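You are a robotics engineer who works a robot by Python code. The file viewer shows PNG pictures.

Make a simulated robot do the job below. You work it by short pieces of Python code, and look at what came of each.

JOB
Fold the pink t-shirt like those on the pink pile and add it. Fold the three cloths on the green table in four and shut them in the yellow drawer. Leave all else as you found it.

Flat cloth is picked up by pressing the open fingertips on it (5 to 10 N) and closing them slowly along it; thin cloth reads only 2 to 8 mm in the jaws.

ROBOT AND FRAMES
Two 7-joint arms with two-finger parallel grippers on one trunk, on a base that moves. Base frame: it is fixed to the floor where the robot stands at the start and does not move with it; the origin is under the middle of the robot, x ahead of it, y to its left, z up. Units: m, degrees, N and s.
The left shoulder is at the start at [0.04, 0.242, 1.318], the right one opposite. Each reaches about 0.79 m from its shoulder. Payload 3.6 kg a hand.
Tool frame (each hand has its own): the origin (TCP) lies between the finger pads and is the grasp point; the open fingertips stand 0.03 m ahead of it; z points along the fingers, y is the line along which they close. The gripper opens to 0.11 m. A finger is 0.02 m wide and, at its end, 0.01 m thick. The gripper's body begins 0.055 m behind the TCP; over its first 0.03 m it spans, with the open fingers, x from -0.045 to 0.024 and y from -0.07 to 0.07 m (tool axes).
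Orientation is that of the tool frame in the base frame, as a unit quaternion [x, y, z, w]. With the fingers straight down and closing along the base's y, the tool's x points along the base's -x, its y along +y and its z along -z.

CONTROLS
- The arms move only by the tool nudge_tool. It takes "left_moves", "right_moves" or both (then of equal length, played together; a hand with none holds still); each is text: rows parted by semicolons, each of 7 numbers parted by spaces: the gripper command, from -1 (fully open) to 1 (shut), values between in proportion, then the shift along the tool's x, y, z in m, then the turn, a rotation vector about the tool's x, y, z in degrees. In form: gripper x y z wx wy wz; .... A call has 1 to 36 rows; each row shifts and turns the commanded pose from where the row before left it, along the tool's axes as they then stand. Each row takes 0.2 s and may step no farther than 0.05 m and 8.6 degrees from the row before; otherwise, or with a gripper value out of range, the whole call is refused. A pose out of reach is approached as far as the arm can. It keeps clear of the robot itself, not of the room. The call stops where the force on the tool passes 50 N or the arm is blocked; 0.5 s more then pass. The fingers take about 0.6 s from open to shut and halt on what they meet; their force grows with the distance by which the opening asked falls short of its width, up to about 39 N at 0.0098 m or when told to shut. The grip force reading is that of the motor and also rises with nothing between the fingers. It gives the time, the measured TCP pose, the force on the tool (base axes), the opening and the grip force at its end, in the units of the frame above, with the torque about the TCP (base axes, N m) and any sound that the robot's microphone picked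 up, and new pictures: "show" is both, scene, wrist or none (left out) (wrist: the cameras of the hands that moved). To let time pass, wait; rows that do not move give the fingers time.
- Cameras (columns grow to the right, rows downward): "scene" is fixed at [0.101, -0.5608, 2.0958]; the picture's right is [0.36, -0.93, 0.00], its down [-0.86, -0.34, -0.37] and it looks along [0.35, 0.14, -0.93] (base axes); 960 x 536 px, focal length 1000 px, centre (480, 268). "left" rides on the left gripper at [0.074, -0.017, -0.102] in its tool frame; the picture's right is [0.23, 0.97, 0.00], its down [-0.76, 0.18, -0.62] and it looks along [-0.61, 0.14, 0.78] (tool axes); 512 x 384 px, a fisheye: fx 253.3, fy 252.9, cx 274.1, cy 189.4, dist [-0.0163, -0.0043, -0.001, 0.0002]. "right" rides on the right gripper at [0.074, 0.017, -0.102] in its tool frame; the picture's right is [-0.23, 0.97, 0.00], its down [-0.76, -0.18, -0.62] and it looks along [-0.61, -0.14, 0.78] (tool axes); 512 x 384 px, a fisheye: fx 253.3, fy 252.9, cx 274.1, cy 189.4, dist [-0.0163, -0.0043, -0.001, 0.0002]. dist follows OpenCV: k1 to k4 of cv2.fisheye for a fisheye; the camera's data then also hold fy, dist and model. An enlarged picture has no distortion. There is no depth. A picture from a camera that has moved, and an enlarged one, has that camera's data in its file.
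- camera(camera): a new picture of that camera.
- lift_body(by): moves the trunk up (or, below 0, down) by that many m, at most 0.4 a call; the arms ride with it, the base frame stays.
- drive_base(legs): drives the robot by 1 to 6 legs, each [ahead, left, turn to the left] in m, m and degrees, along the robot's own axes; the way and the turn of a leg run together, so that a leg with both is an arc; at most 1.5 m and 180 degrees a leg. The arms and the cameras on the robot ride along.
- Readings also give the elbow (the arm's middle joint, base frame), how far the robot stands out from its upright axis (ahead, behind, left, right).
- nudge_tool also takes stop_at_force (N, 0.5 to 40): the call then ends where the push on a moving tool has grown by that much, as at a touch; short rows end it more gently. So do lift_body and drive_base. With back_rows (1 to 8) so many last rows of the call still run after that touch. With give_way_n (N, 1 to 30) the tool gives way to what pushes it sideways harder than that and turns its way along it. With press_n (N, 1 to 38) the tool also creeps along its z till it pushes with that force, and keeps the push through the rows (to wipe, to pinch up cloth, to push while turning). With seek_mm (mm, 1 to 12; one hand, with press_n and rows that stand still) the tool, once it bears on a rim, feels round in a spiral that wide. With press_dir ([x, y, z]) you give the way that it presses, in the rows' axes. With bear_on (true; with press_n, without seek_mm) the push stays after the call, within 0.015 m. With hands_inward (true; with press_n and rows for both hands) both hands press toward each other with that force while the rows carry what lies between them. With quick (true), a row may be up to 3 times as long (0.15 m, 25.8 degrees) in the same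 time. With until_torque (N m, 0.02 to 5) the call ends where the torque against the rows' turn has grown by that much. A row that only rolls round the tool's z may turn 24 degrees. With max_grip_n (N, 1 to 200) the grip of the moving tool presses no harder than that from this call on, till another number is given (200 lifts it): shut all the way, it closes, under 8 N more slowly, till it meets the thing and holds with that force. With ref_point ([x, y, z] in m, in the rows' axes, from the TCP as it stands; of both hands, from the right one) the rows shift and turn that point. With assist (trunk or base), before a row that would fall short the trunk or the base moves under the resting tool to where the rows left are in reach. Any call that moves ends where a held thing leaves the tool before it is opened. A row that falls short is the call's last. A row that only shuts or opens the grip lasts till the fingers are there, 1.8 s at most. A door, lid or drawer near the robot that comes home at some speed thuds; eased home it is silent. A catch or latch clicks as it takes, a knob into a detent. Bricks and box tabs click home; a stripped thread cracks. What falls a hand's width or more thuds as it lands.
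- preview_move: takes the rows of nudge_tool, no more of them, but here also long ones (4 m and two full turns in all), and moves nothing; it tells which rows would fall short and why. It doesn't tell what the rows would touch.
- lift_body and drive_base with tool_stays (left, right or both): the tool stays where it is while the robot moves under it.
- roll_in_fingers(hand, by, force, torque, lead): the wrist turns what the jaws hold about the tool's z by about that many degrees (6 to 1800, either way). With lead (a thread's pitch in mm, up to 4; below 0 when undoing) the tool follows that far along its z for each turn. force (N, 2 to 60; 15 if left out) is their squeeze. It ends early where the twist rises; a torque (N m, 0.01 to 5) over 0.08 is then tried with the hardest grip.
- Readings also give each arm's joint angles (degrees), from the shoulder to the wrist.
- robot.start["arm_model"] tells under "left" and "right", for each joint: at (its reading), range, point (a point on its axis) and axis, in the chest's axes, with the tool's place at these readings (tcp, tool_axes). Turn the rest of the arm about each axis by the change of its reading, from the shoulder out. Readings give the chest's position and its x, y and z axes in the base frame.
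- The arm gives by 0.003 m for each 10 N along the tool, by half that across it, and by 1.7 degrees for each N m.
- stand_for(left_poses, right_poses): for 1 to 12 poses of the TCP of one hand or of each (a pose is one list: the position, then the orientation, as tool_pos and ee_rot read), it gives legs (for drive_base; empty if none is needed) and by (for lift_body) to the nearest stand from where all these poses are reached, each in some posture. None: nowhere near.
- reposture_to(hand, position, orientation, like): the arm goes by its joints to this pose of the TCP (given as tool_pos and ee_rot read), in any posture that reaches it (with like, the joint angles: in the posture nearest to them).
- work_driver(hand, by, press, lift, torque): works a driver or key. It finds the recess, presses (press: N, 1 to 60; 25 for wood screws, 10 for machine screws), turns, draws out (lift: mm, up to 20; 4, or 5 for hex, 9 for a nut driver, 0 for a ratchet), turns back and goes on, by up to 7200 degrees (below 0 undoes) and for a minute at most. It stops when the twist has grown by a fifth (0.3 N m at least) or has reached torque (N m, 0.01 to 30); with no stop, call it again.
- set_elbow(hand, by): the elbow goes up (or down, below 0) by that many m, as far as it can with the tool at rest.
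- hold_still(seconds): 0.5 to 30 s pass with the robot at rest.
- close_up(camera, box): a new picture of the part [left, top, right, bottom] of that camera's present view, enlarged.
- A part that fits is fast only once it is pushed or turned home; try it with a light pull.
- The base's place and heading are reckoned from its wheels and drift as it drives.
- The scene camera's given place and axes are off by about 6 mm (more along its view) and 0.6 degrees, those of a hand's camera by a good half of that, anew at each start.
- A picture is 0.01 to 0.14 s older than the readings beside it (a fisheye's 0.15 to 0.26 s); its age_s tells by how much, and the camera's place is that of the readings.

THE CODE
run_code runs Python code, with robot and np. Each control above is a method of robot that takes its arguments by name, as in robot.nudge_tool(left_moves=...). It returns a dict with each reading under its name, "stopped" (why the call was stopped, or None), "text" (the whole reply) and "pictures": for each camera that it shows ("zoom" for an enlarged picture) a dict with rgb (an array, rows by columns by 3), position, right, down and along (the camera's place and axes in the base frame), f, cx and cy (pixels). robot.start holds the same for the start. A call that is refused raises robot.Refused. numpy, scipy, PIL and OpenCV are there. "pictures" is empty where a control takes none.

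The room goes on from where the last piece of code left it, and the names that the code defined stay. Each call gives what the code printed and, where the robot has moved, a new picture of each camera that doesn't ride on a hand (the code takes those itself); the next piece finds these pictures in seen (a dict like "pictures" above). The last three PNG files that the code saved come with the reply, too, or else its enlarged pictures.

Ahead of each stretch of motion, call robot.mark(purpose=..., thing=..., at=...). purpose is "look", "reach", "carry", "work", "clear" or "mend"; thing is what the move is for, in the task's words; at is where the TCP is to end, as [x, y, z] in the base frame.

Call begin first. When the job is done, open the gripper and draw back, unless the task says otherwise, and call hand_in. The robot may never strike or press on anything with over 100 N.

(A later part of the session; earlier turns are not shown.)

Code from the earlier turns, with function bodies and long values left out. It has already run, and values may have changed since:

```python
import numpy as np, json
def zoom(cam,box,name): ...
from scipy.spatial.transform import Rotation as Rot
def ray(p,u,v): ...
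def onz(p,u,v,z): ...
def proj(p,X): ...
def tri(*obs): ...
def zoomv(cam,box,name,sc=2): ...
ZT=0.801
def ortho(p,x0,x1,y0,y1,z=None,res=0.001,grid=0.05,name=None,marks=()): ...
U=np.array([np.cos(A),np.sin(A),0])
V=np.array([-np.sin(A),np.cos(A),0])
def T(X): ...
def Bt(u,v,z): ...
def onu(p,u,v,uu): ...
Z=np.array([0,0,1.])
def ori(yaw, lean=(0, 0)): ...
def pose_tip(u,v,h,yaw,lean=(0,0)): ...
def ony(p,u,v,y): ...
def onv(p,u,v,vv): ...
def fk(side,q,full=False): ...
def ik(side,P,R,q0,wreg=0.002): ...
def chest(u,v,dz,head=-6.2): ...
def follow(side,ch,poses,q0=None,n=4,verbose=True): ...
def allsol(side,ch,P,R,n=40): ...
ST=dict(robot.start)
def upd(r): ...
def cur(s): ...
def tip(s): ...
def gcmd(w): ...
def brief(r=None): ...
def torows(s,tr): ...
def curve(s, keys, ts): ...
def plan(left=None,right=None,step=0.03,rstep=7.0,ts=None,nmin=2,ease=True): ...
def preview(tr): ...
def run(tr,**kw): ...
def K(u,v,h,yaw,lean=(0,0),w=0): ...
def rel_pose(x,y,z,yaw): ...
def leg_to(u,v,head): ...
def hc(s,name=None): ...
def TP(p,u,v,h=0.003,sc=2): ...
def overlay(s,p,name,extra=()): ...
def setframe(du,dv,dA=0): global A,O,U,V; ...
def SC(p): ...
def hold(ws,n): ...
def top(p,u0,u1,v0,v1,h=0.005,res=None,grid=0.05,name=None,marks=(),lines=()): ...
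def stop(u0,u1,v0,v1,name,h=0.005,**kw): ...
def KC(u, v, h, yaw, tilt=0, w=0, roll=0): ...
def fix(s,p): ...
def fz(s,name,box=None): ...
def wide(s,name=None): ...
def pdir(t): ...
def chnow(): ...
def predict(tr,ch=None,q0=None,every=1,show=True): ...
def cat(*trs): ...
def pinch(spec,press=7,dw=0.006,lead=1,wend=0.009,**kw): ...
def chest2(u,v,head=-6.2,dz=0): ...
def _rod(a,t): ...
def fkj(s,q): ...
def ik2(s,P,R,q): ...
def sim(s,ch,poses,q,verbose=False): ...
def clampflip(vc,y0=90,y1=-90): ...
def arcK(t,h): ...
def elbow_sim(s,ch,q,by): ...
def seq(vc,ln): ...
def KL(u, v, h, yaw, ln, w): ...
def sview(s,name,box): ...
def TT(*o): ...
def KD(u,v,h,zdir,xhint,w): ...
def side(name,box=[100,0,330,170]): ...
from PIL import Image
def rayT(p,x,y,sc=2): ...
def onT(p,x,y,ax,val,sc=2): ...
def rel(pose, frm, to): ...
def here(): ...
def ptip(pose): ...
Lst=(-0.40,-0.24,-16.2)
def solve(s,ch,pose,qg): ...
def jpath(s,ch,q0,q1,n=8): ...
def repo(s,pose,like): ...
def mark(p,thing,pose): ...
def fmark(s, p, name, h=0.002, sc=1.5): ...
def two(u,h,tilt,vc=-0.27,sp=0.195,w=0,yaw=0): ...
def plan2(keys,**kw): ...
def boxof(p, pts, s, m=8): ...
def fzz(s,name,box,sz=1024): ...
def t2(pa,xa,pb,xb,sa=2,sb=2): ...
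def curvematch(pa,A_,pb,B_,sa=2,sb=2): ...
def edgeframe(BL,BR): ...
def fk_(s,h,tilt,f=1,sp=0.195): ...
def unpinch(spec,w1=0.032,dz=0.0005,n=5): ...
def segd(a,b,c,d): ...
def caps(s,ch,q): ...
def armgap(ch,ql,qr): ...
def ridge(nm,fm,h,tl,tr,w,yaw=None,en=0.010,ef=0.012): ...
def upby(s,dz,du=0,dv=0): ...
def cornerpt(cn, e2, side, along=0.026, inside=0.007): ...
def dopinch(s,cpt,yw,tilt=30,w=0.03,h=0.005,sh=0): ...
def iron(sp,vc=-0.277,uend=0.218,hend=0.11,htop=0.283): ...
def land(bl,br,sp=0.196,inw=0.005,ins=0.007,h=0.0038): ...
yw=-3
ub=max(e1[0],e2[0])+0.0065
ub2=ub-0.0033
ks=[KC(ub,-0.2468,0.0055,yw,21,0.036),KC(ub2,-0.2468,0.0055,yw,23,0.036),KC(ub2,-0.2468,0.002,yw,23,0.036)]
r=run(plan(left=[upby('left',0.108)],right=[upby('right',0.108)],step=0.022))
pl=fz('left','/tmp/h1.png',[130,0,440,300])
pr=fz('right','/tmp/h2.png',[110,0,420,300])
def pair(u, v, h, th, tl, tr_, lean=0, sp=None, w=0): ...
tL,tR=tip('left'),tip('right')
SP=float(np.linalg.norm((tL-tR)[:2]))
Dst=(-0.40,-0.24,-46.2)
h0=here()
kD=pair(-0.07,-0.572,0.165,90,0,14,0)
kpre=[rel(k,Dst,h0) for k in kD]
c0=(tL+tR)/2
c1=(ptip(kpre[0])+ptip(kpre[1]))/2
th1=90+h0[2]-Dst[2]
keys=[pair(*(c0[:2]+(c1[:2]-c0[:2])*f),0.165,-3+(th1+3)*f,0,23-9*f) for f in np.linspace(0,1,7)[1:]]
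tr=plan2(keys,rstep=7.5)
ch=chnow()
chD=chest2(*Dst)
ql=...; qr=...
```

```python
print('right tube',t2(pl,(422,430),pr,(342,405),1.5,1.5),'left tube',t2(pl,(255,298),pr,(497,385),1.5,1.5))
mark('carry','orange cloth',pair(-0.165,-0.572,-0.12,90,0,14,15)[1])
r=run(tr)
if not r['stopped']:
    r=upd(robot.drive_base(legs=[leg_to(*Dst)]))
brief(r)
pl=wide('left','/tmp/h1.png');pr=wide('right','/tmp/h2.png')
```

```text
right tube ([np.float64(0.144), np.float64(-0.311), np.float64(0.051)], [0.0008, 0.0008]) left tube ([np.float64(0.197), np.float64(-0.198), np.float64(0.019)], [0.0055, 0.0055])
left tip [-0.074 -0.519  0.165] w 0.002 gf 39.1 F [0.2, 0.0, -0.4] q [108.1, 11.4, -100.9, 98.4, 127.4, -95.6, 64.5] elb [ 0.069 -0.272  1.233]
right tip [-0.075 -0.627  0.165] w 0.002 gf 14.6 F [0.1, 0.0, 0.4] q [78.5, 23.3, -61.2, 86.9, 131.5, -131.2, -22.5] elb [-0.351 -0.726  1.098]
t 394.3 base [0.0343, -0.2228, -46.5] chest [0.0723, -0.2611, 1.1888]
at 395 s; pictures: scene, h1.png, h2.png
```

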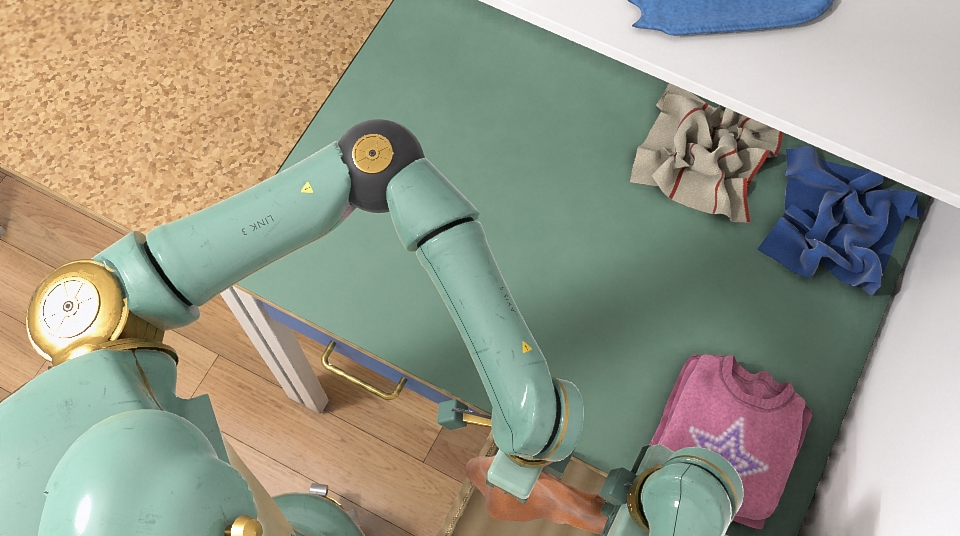

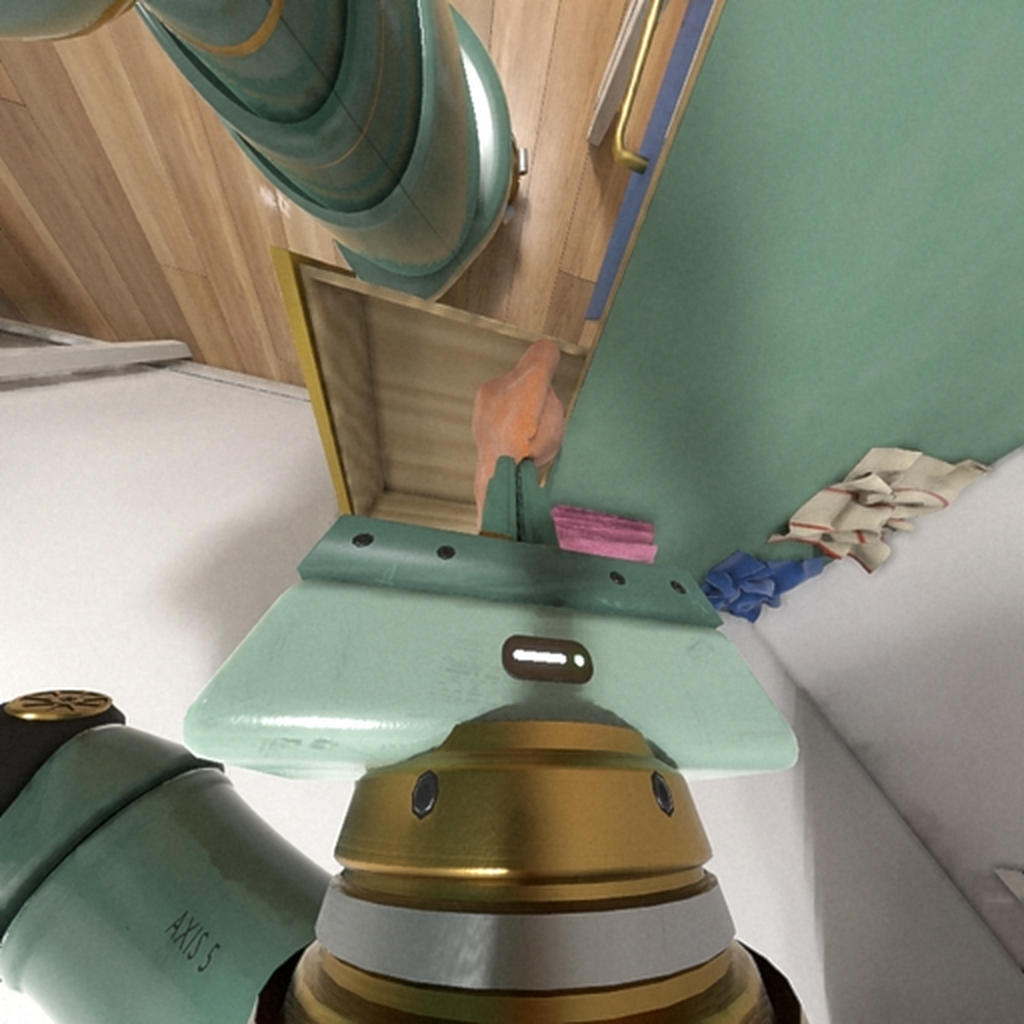

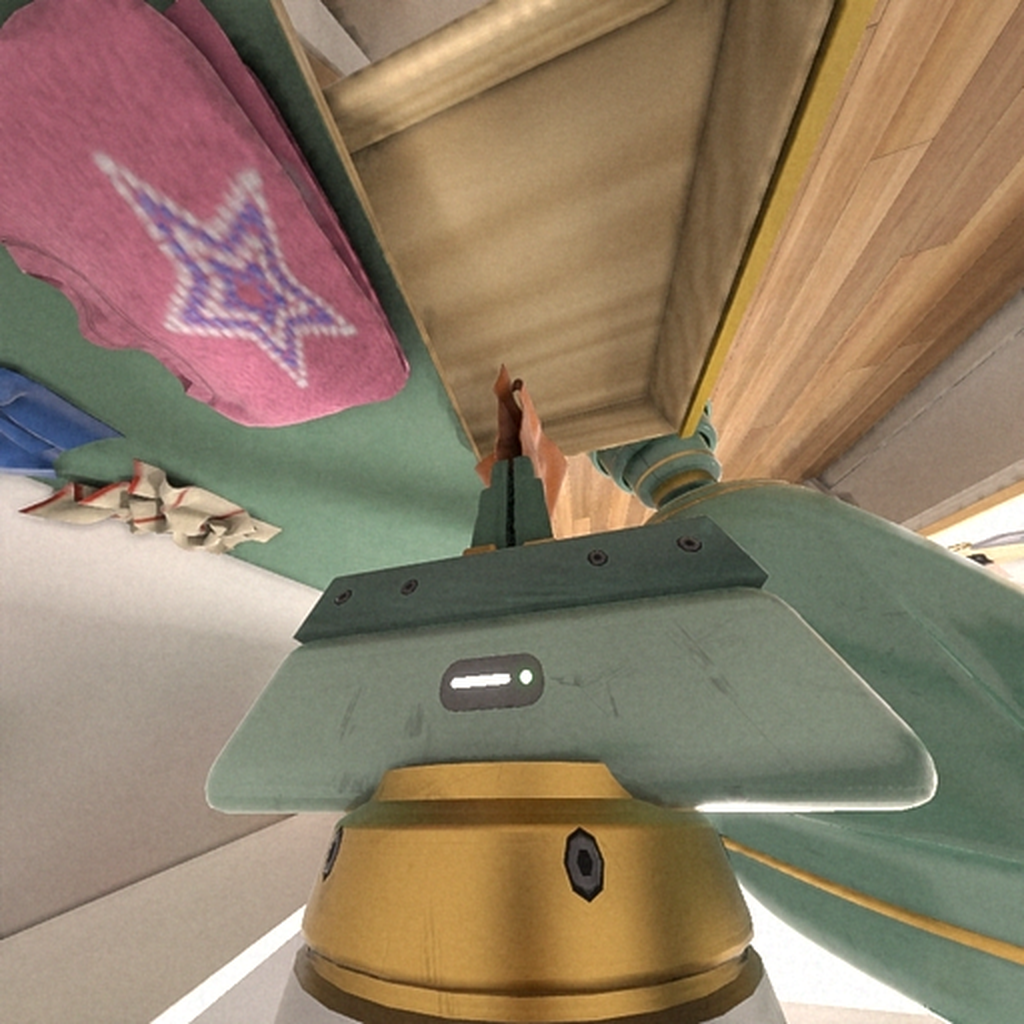

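```python
print('table edge L',TP(pl,727,2,0),TP(pl,600,340,0),'R',TP(pr,272,2,0),TP(pr,465,440,0))
print('left wall inner top L',onT(pl,305,276,2,-0.035),onT(pl,520,337,2,-0.035),'R',onT(pr,678,433,2,-0.035),onT(pr,570,452,2,-0.035))
print('front wall inner top L',onT(pl,303,285,2,-0.035),onT(pl,352,500,2,-0.035),'R',onT(pr,680,420,2,-0.035),onT(pr,828,5,2,-0.035))
print('floor corners L',onT(pl,382,490,2,-0.135),'R',onT(pr,648,398,2,-0.135),'right wall floor',onT(pr,352,152,2,-0.135),onT(pr,665,5,2,-0.135))
print('floor corner tri',t2(pl,(365,297),pr,(648,398)))
ps=SC(robot.close_up(camera='scene',box=[420,400,640,536])['pictures']['zoom']);Image.fromarray(ps['rgb']).save('/tmp/z1.png')
a=fzz('left','/tmp/h1.png',[200,50,350,220]);b=fzz('right','/tmp/h2.png',[200,50,350,220])
```

```text
table edge L [-0.001 -0.274] [-0.001 -0.442] R [-0.006 -0.811] [ 0.   -0.55]
left wall inner top L [-0.302 -0.46  -0.035] [-0.08  -0.459 -0.035] R [-0.31  -0.452 -0.035] [-0.143 -0.461 -0.035]
front wall inner top L [-0.306 -0.468 -0.035] [-0.306 -0.746 -0.035] R [-0.306 -0.476 -0.035] [-0.305 -0.752 -0.035]
floor corners L [-0.302 -0.792 -0.135] R [-0.302 -0.458 -0.135] right wall floor [ 0.026 -0.786 -0.135] [-0.248 -0.787 -0.135]
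floor corner tri ([np.float64(-0.291), np.float64(-0.468), np.float64(-0.123)], [0.0042, 0.0042])
at 398 s; pictures: z1.png, h1.png, h2.png
```

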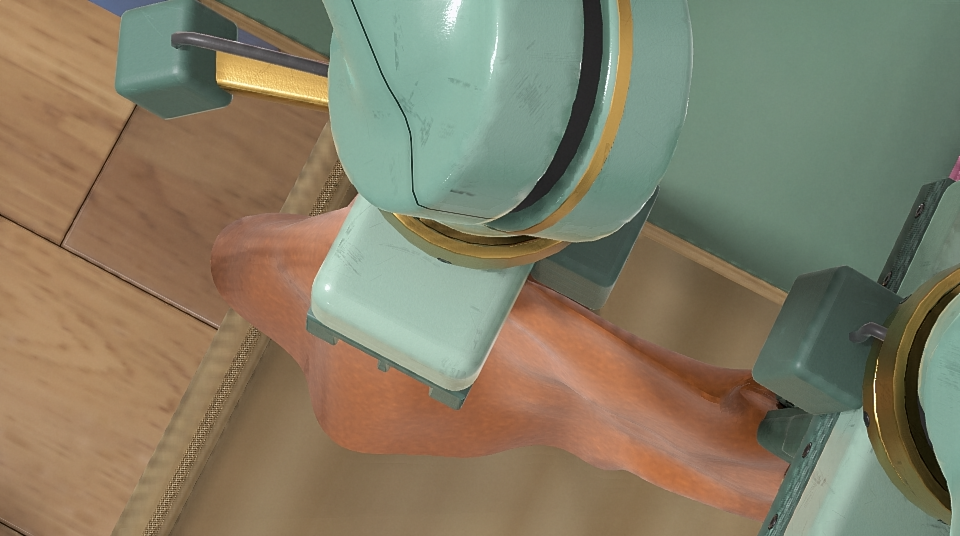

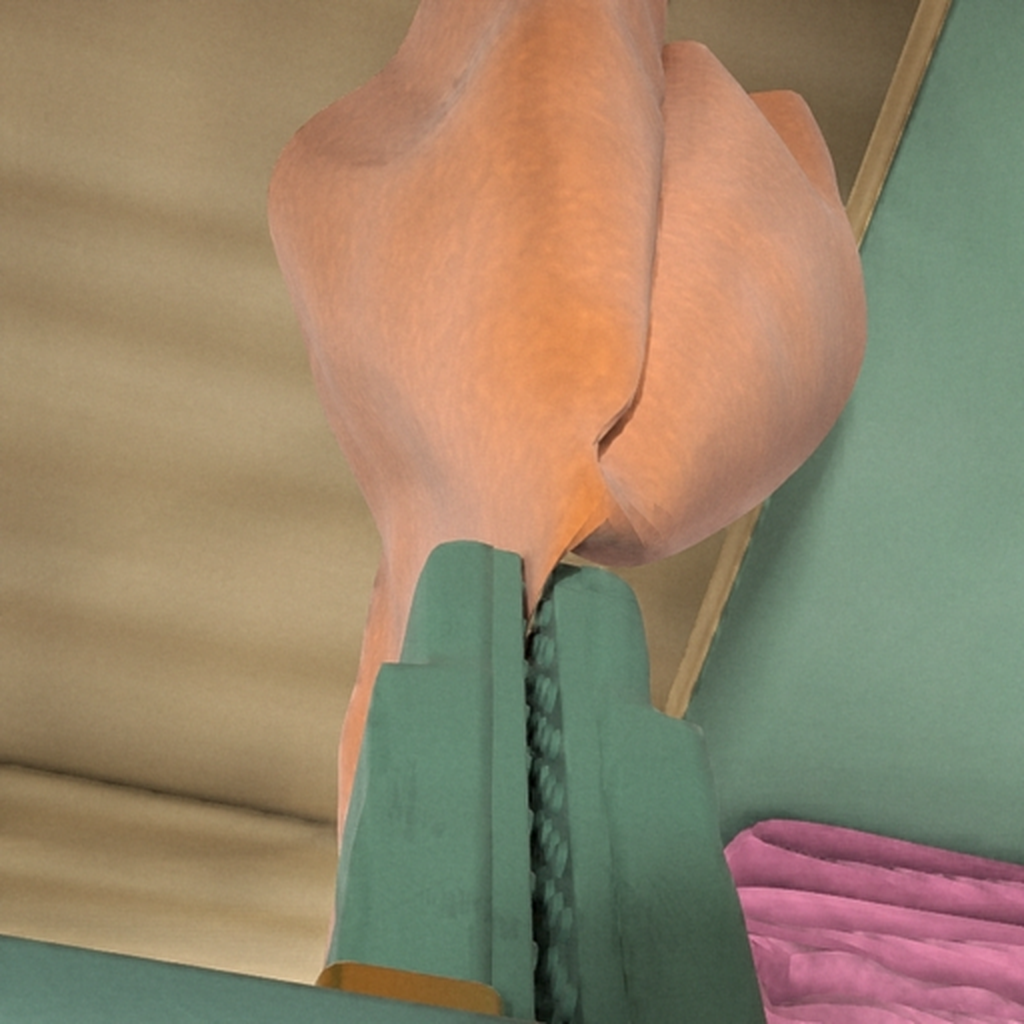

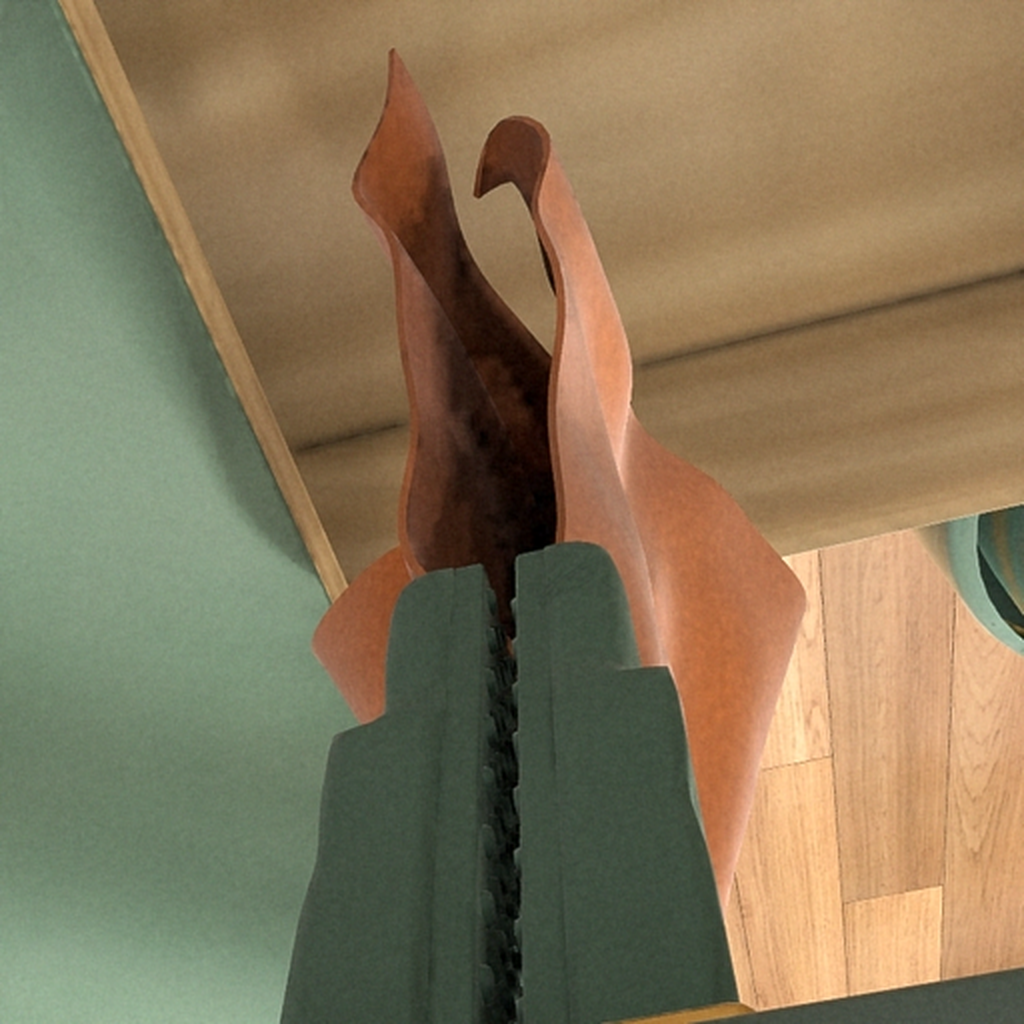

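```python
mark('mend','orange cloth',KC(0.10,-0.52,0.035,0,30,0))
r=upd(robot.drive_base(legs=[leg_to(*Lst)]));brief(r)
Pl,Rl=cur('left');P,R=cur('right')
kl=[K(0.04,-0.27,0.18,-50,(0,5),.03),KC(0.07,-0.17,0.16,-30,15,.03),KC(0.10,-0.05,0.12,-15,22,.03)]
kr=[KC(0.09,-0.41,0.22,95,15,0),KC(0.12,-0.35,0.29,50,25,0),KC(0.15,-0.25,0.32,0,35,0)]
r=run({'left':[(Pl,Rl,0.018),(Pl,Rl,0.03),(Pl,Rl,0.03)]})
tr=plan(left=kl,right=kr,rstep=7.5);qq=predict(tr);print(armgap(chnow(),qq['left'],qq['right']));pv=preview(tr)
if 'every row is in reach' in pv['text']:
    r=run(tr);brief(r)
    pl=wide('left','/tmp/h1.png');pr=wide('right','/tmp/h2.png')
```

```text
left tip [ 0.025 -0.325  0.165] w 0.002 gf 38.6 F [0.2, 0.1, -0.7] q [108.1, 11.4, -100.9, 98.4, 127.4, -95.7, 64.4] elb [ 0.026 -0.039  1.233]
right tip [ 0.077 -0.419  0.165] w 0.002 gf 14.4 F [0.3, 0.4, 0.6] q [78.5, 23.3, -61.3, 86.9, 131.5, -131.2, -22.5] elb [-0.113 -0.641  1.098]
t 399.7 base [0.0391, -0.2269, -16.6] chest [0.0869, -0.2429, 1.1888]
left end q [ 103.   67. -108.  128.   86.  -79.   86.] maxerr [0. 0.] elbow v min -0.031 z 1.19..1.24 u max 0.03 end elbow [-0.085  0.228  1.19 ] wrist end [ 0.029 -0.031  1.129] z max 1.20
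right end q [ 110.   -0.  -81.   84.  102. -109.  108.] maxerr [0. 0.] elbow v min -0.648 z 1.10..1.25 u max -0.07 end elbow [-0.067 -0.517  1.253] wrist end [ 0.032 -0.25   1.307] z max 1.31
(np.float64(0.122), 'wrist', 'body')
every row is in reach
left tip [ 0.109 -0.052  0.123] w 0.03 gf 0.1 F [-0.1, 0.0, -0.3] q [103.5, 66.7, -107.8, 127.8, 86.4, -79.9, 85.9] elb [-0.085  0.227  1.19 ]
right tip [ 0.159 -0.25   0.326] w 0.002 gf 14.7 F [-0.2, 0.2, 0.8] q [110.9, -0.1, -82.0, 83.9, 102.5, -107.7, 107.1] elb [-0.069 -0.518  1.256]
t 405.9 base [0.0391, -0.227, -16.6] chest [0.0869, -0.2427, 1.1881]
at 407 s; pictures: scene, h1.png, h2.png
```

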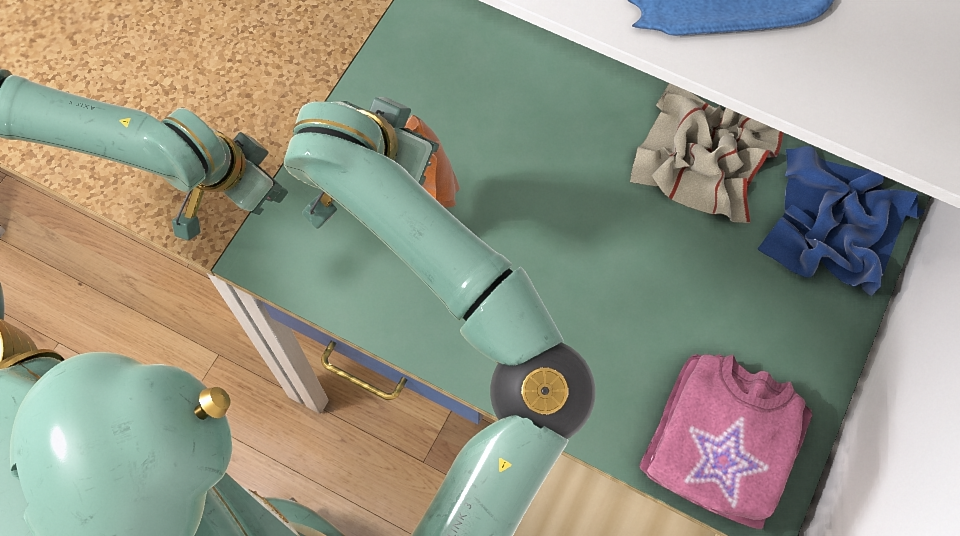

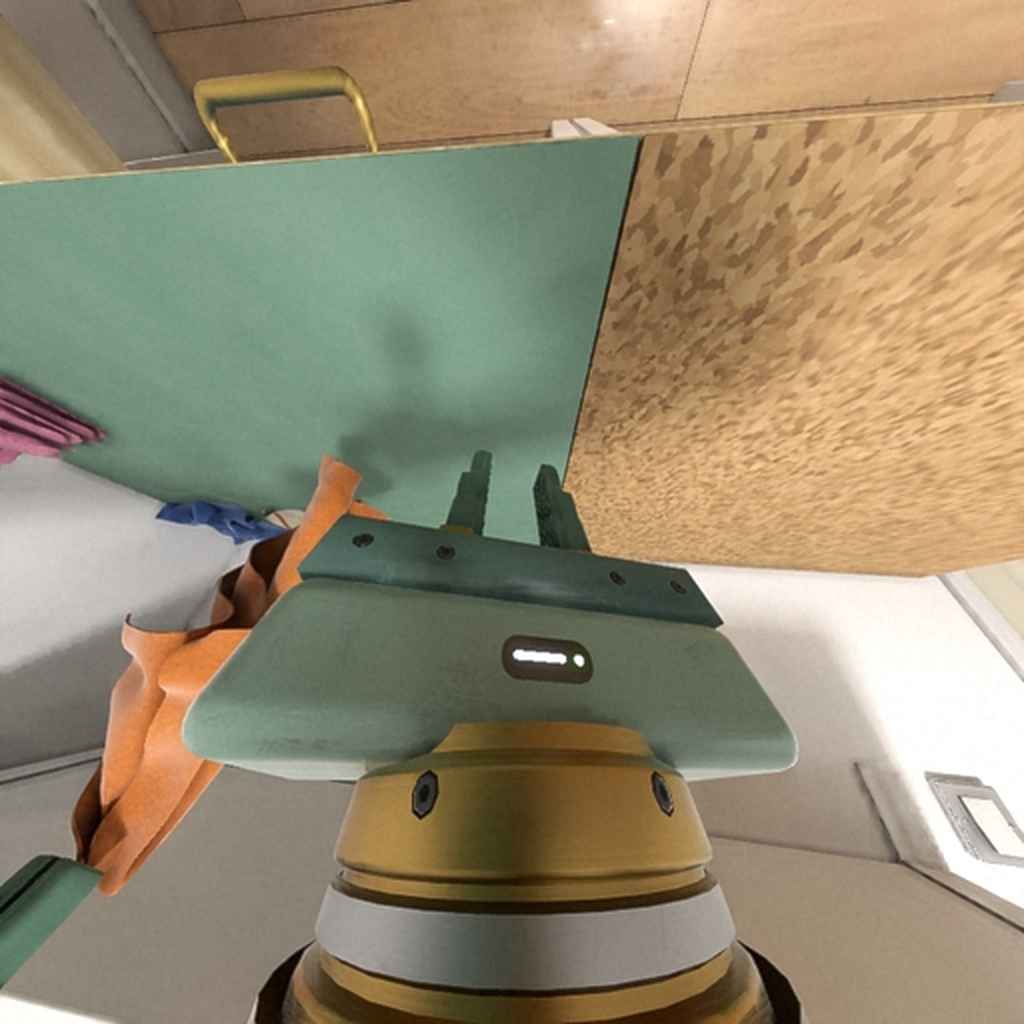

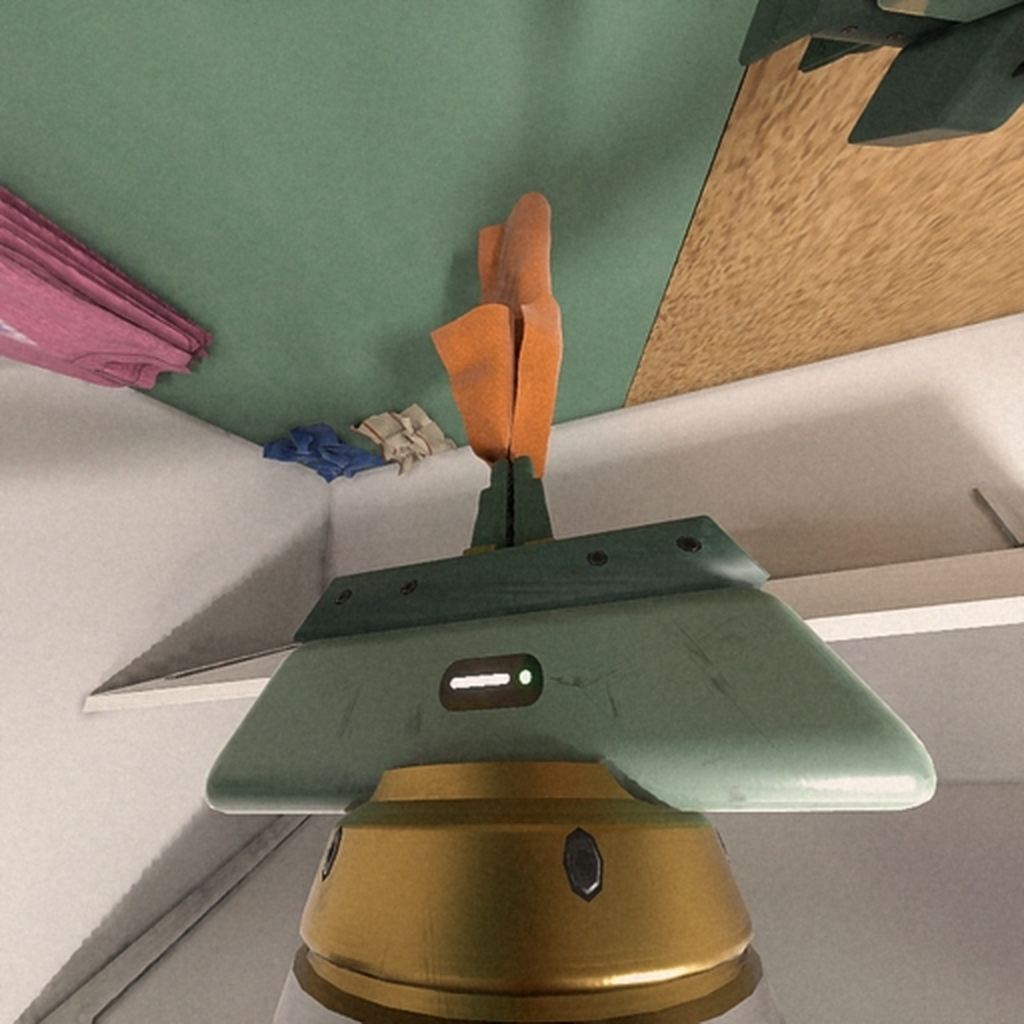

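```python
ke=KC(0.13,-0.535,0.035,0,30,0);mark('mend','orange cloth',ke)
tr=plan(right=[KC(0.148,-0.30,0.265,0,33,0),KC(0.14,-0.42,0.135,0,30,0),ke],ts=[0,.2,.62,1],step=0.022);predict(tr);pv=preview(tr)
if 'every row is in reach' in pv['text']:
    r=run(tr);brief(r)
    zz=stop(0.0,0.35,-0.58,-0.15,'/tmp/t1.png',0.003)
    pl=fz('left','/tmp/h1.png',[110,90,290,240])
```

```text
right end q [ 77.  43. -89. 100.  66. -71.  76.] maxerr [0. 0.] elbow v min -0.723 z 1.09..1.25 u max -0.07 end elbow [-0.182 -0.723  1.095] wrist end [ 0.029 -0.535  1.032] z max 1.30
every row is in reach
left tip [ 0.109 -0.052  0.123] w 0.03 gf 0.1 F [-0.1, -0.1, -0.4] q [103.6, 66.7, -107.8, 127.8, 86.4, -80.0, 85.9] elb [-0.085  0.227  1.19 ]
right tip [ 0.138 -0.535  0.041] w 0.002 gf 14.6 F [-0.1, 0.1, 1.1] q [76.2, 43.7, -88.2, 100.5, 66.0, -71.5, 76.1] elb [-0.185 -0.724  1.093]
t 411.6 base [0.0391, -0.2269, -16.6] chest [0.087, -0.243, 1.1881]
at 412 s; pictures: scene, t1.png, h1.png
```

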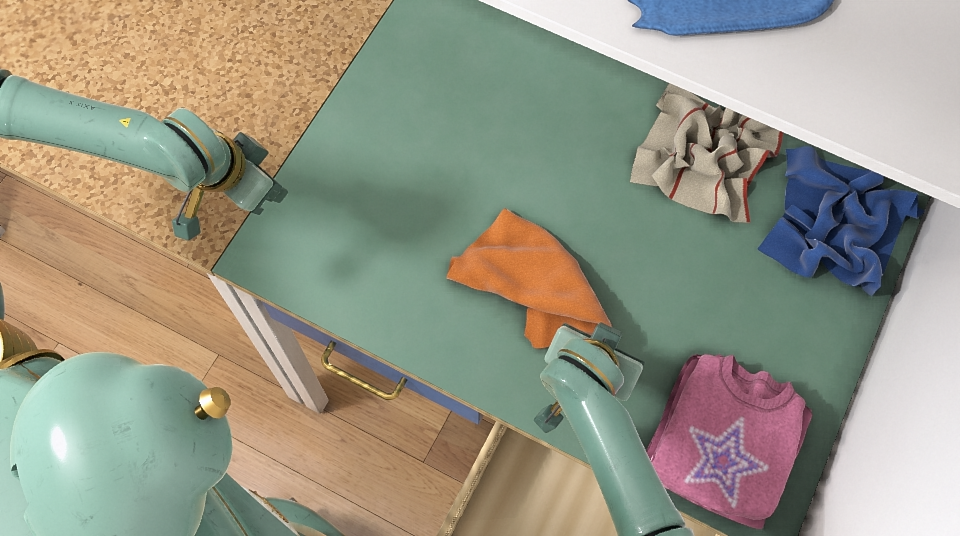

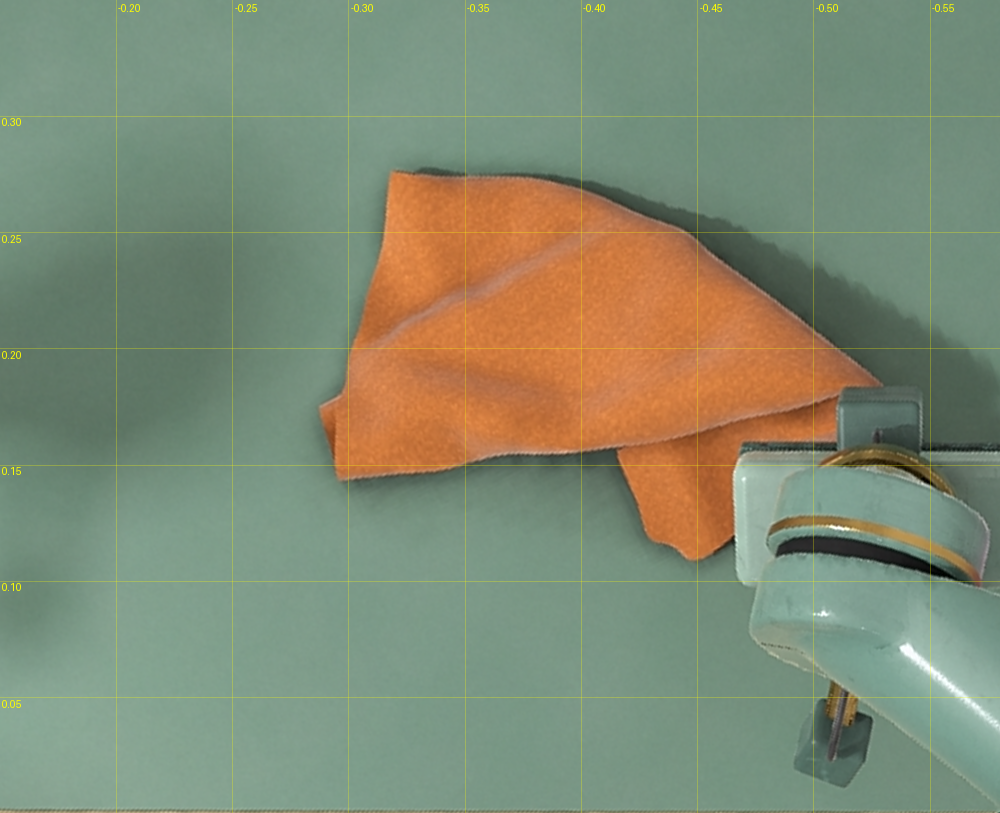

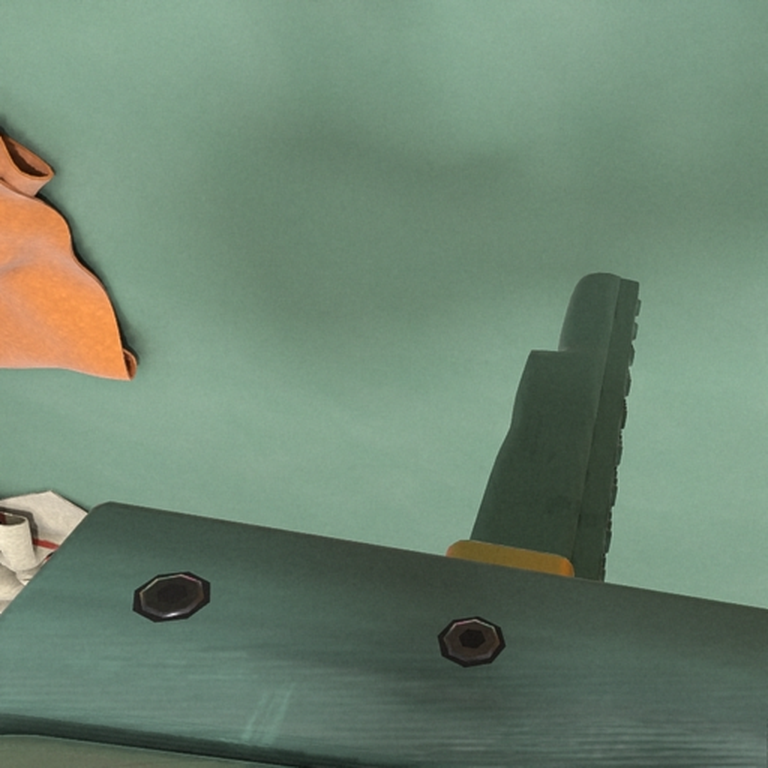

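```python
z=SC(robot.close_up(camera='scene',box=[420,195,660,365])['pictures']['zoom']);Image.fromarray(z['rgb']).resize((1440,804),Image.LANCZOS).save('/tmp/z1.png')
a=fzz('left','/tmp/h1.png',[10,40,150,180]);b=fzz('right','/tmp/h2.png',[240,20,480,240])
```

```text
at 412 s; pictures: z1.png, h1.png, h2.png
```

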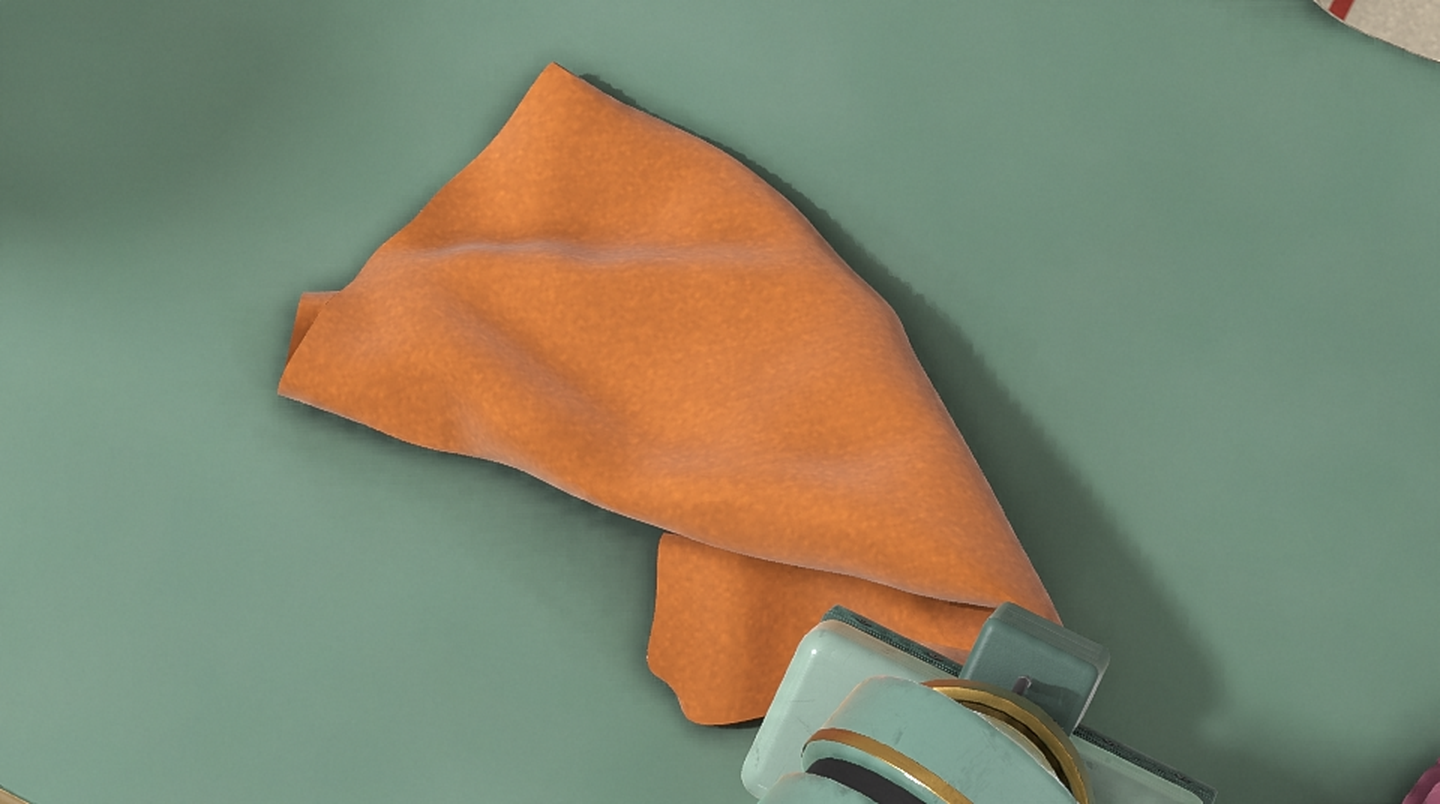

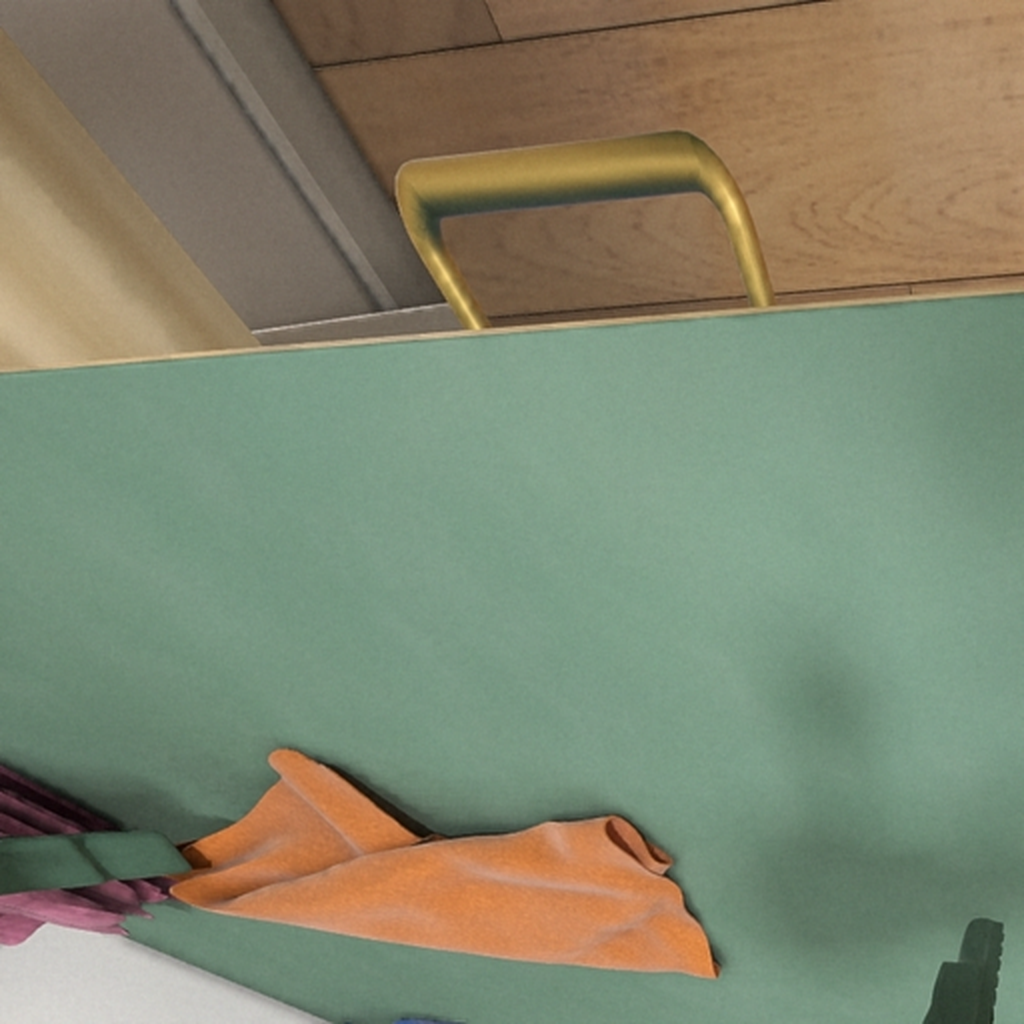

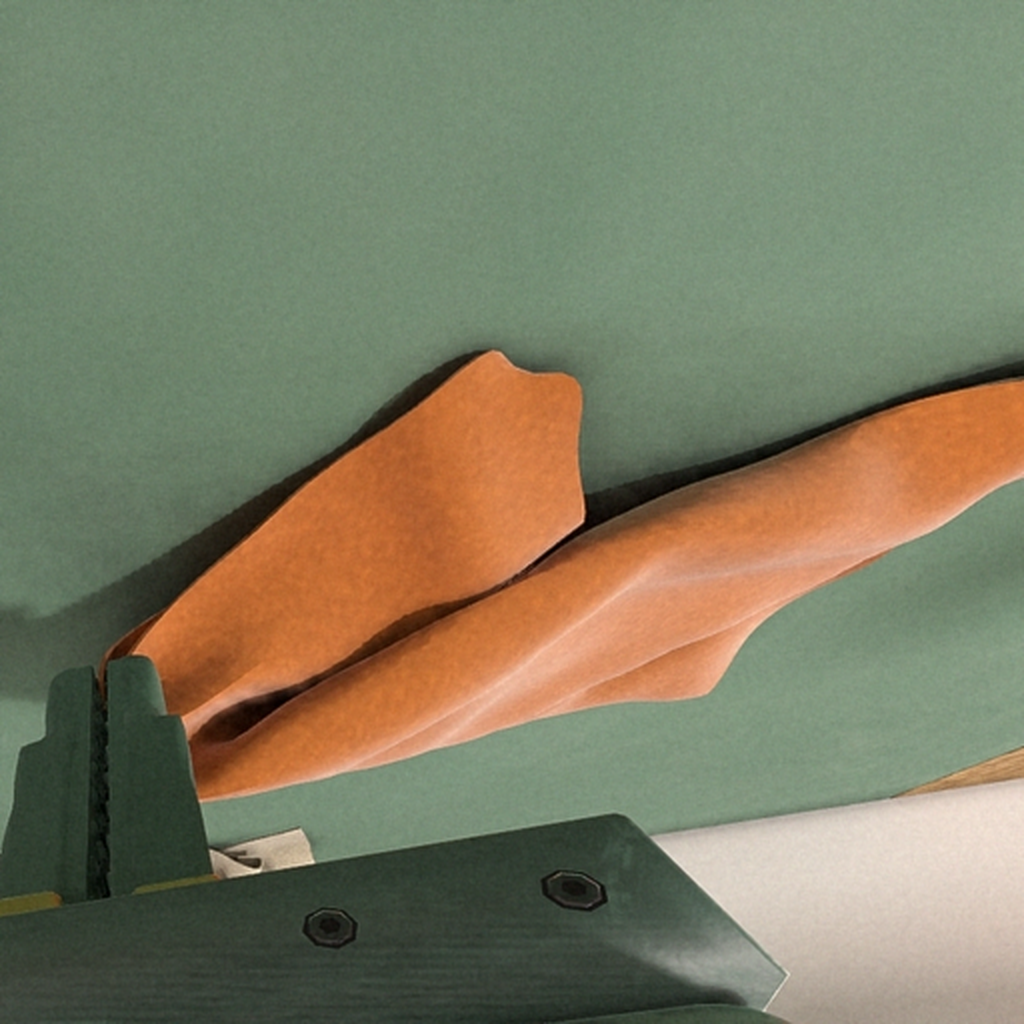

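```python
ke=KC(0.13,-0.16,0.035,0,30,0);mark('mend','orange cloth',ke)
kl=KC(0.19,0.04,0.11,-15,25,.03)
tr=plan(left=[kl]*4,right=[KC(0.14,-0.50,0.16,0,30,0),KC(0.148,-0.42,0.305,0,33,0),KC(0.14,-0.29,0.16,0,30,0),ke],ts=[0,.22,.48,.76,1],step=0.026);qq=predict(tr);print(armgap(chnow(),qq['left'],qq['right']));pv=preview(tr)
if 'every row is in reach' in pv['text'] and qq['left'][1]<80:
    r=run(tr);brief(r)
    zz=stop(0.0,0.35,-0.5,-0.08,'/tmp/t1.png',0.003)
    b=fzz('right','/tmp/h2.png',[40,20,300,260])
```

```text
left end q [ 101.   72. -106.  107.   89.  -66.   55.] maxerr [0. 0.] elbow v min 0.231 z 1.18..1.19 u max -0.09 end elbow [-0.106  0.244  1.182] wrist end [0.109 0.062 1.115] z max 1.13
right end q [  81.  -18. -100.   63.   71.  -85.  106.] maxerr [0. 0.] elbow v min -0.724 z 1.09..1.24 u max -0.06 end elbow [-0.081 -0.421  1.093] wrist end [ 0.029 -0.16   1.032] z max 1.30
(np.float64(0.077), 'body', 'body')
every row is in reach
left tip [0.199 0.038 0.114] w 0.03 gf 0.0 F [-0.1, 0.0, -0.4] q [99.2, 71.9, -104.1, 106.7, 89.2, -65.5, 54.8] elb [-0.108  0.244  1.181]
right tip [ 0.14 -0.16  0.04] w 0.002 gf 13.9 F [0.0, 0.3, 0.9] q [80.9, -18.1, -99.9, 62.4, 71.7, -85.2, 105.0] elb [-0.081 -0.419  1.095]
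t 417.6 base [0.0391, -0.227, -16.6] chest [0.0867, -0.2425, 1.1887]
at 418 s; pictures: scene, t1.png, h2.png
```

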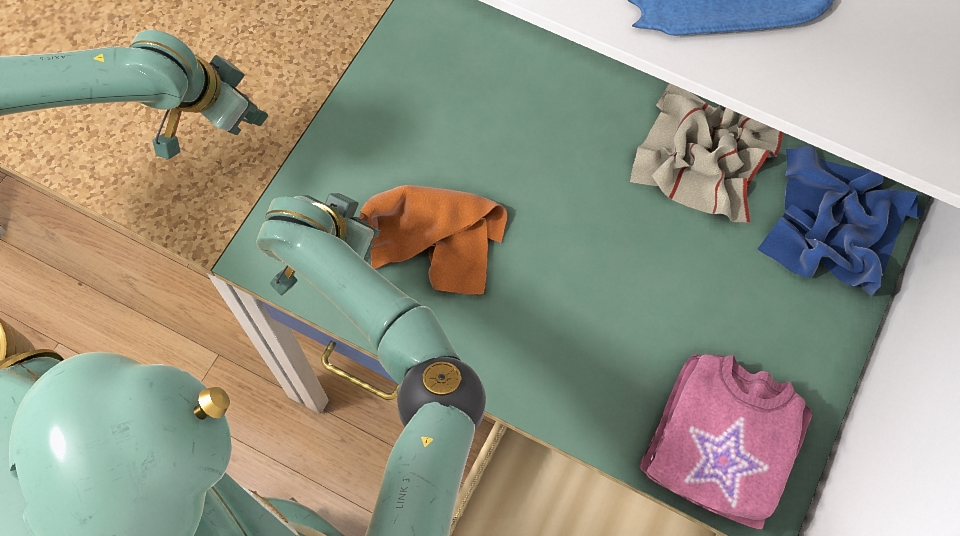

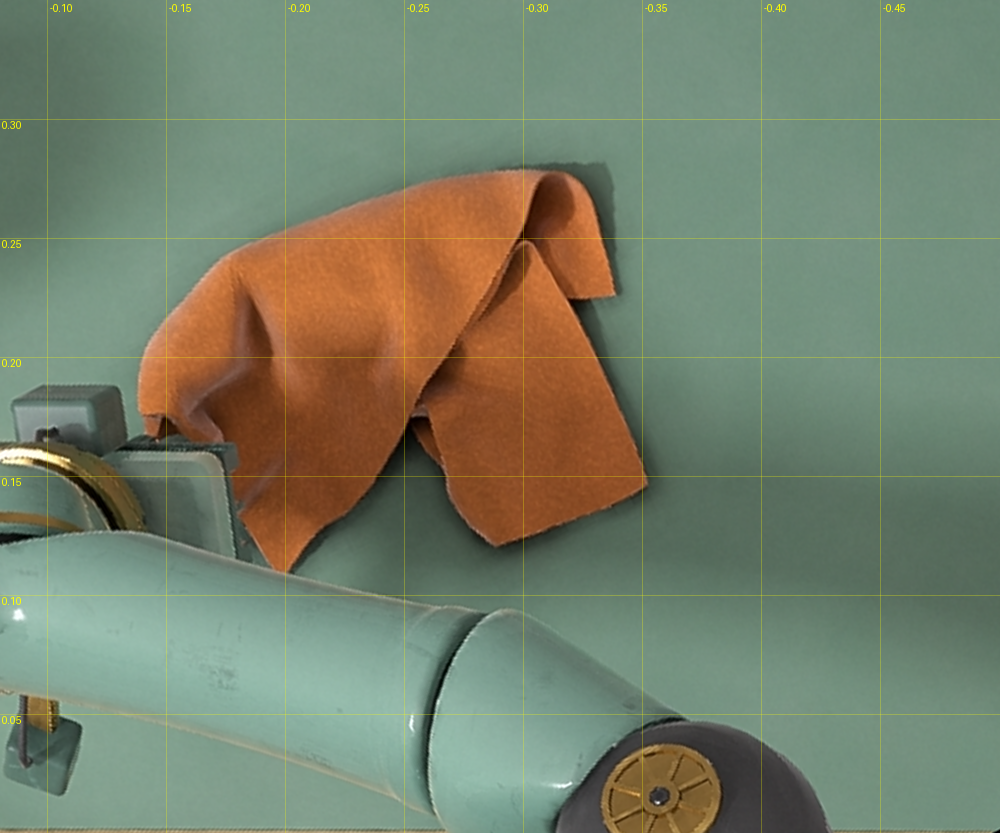

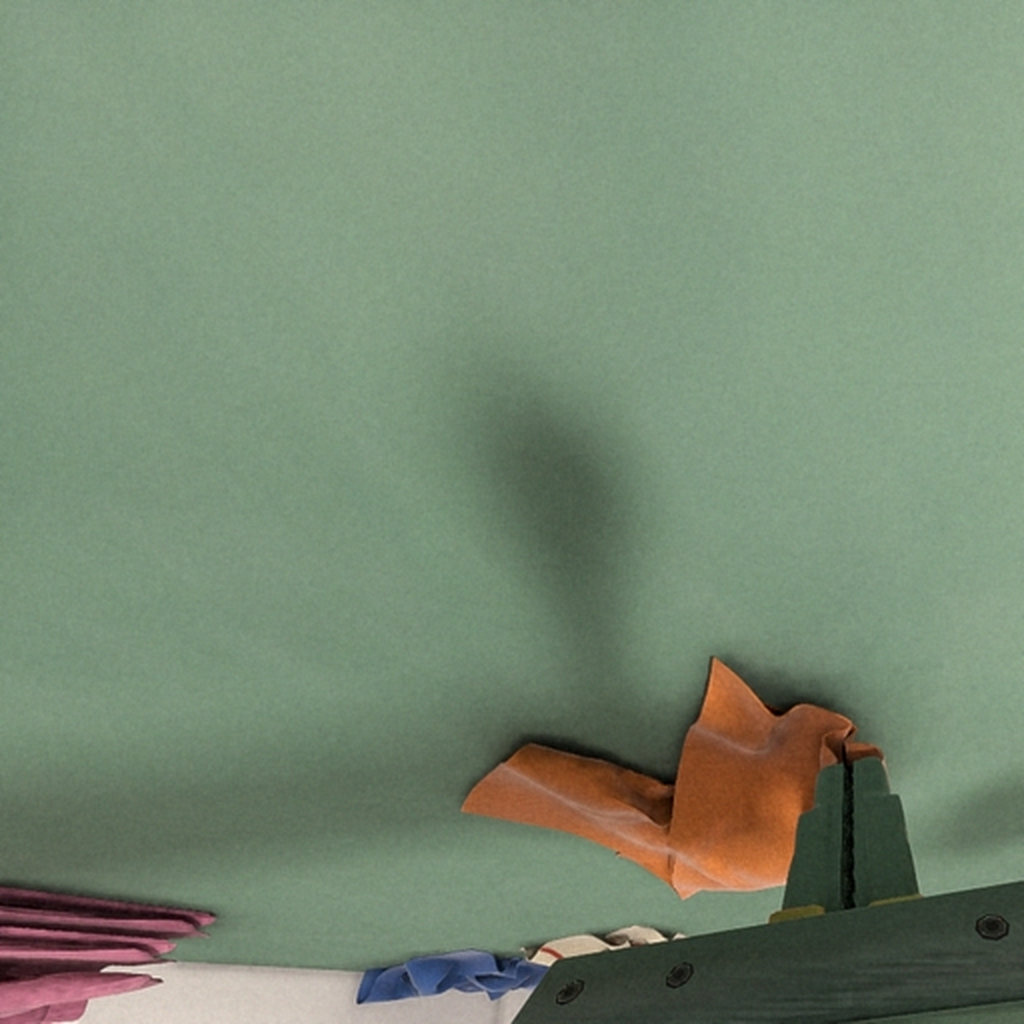

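```python
P,R=cur('right')
cpt,yw=cornerpt((0.143,-0.35),(0.118,-0.287),'right');print(cpt,yw)
k=KC(*cpt,0.022,yw,30,0.03);mark('mend','orange cloth',k)
r=run({'right':[(P,R,0.018),(P,R,0.03),(P+Z*0.004,R,0.03)]})
r=run(plan(right=[KC(0.115,-0.19,0.075,4,30,0.03),KC(cpt[0]-0.01,cpt[1]+0.02,0.06,yw-3,30,0.03),k],ts=[0,.25,.75,1]));brief(r)
pr=fz('right','/tmp/h1.png');fmark('right',pr,'/tmp/h1.png')
```

```text
[ 0.13991645 -0.32325132] 21.644435140713995
left tip [0.199 0.038 0.114] w 0.03 gf 0.1 F [-0.2, 0.0, -0.5] q [99.3, 72.0, -104.1, 106.8, 89.3, -65.7, 54.8] elb [-0.108  0.244  1.18 ]
right tip [ 0.147 -0.32   0.026] w 0.03 gf 0.0 F [0.0, 0.2, 0.9] q [81.7, 16.2, -98.9, 89.3, 67.4, -66.4, 72.7] elb [-0.095 -0.603  1.093]
t 421.0 base [0.0391, -0.2269, -16.6] chest [0.0868, -0.243, 1.1881]
at 421 s; pictures: scene, h1.png
```

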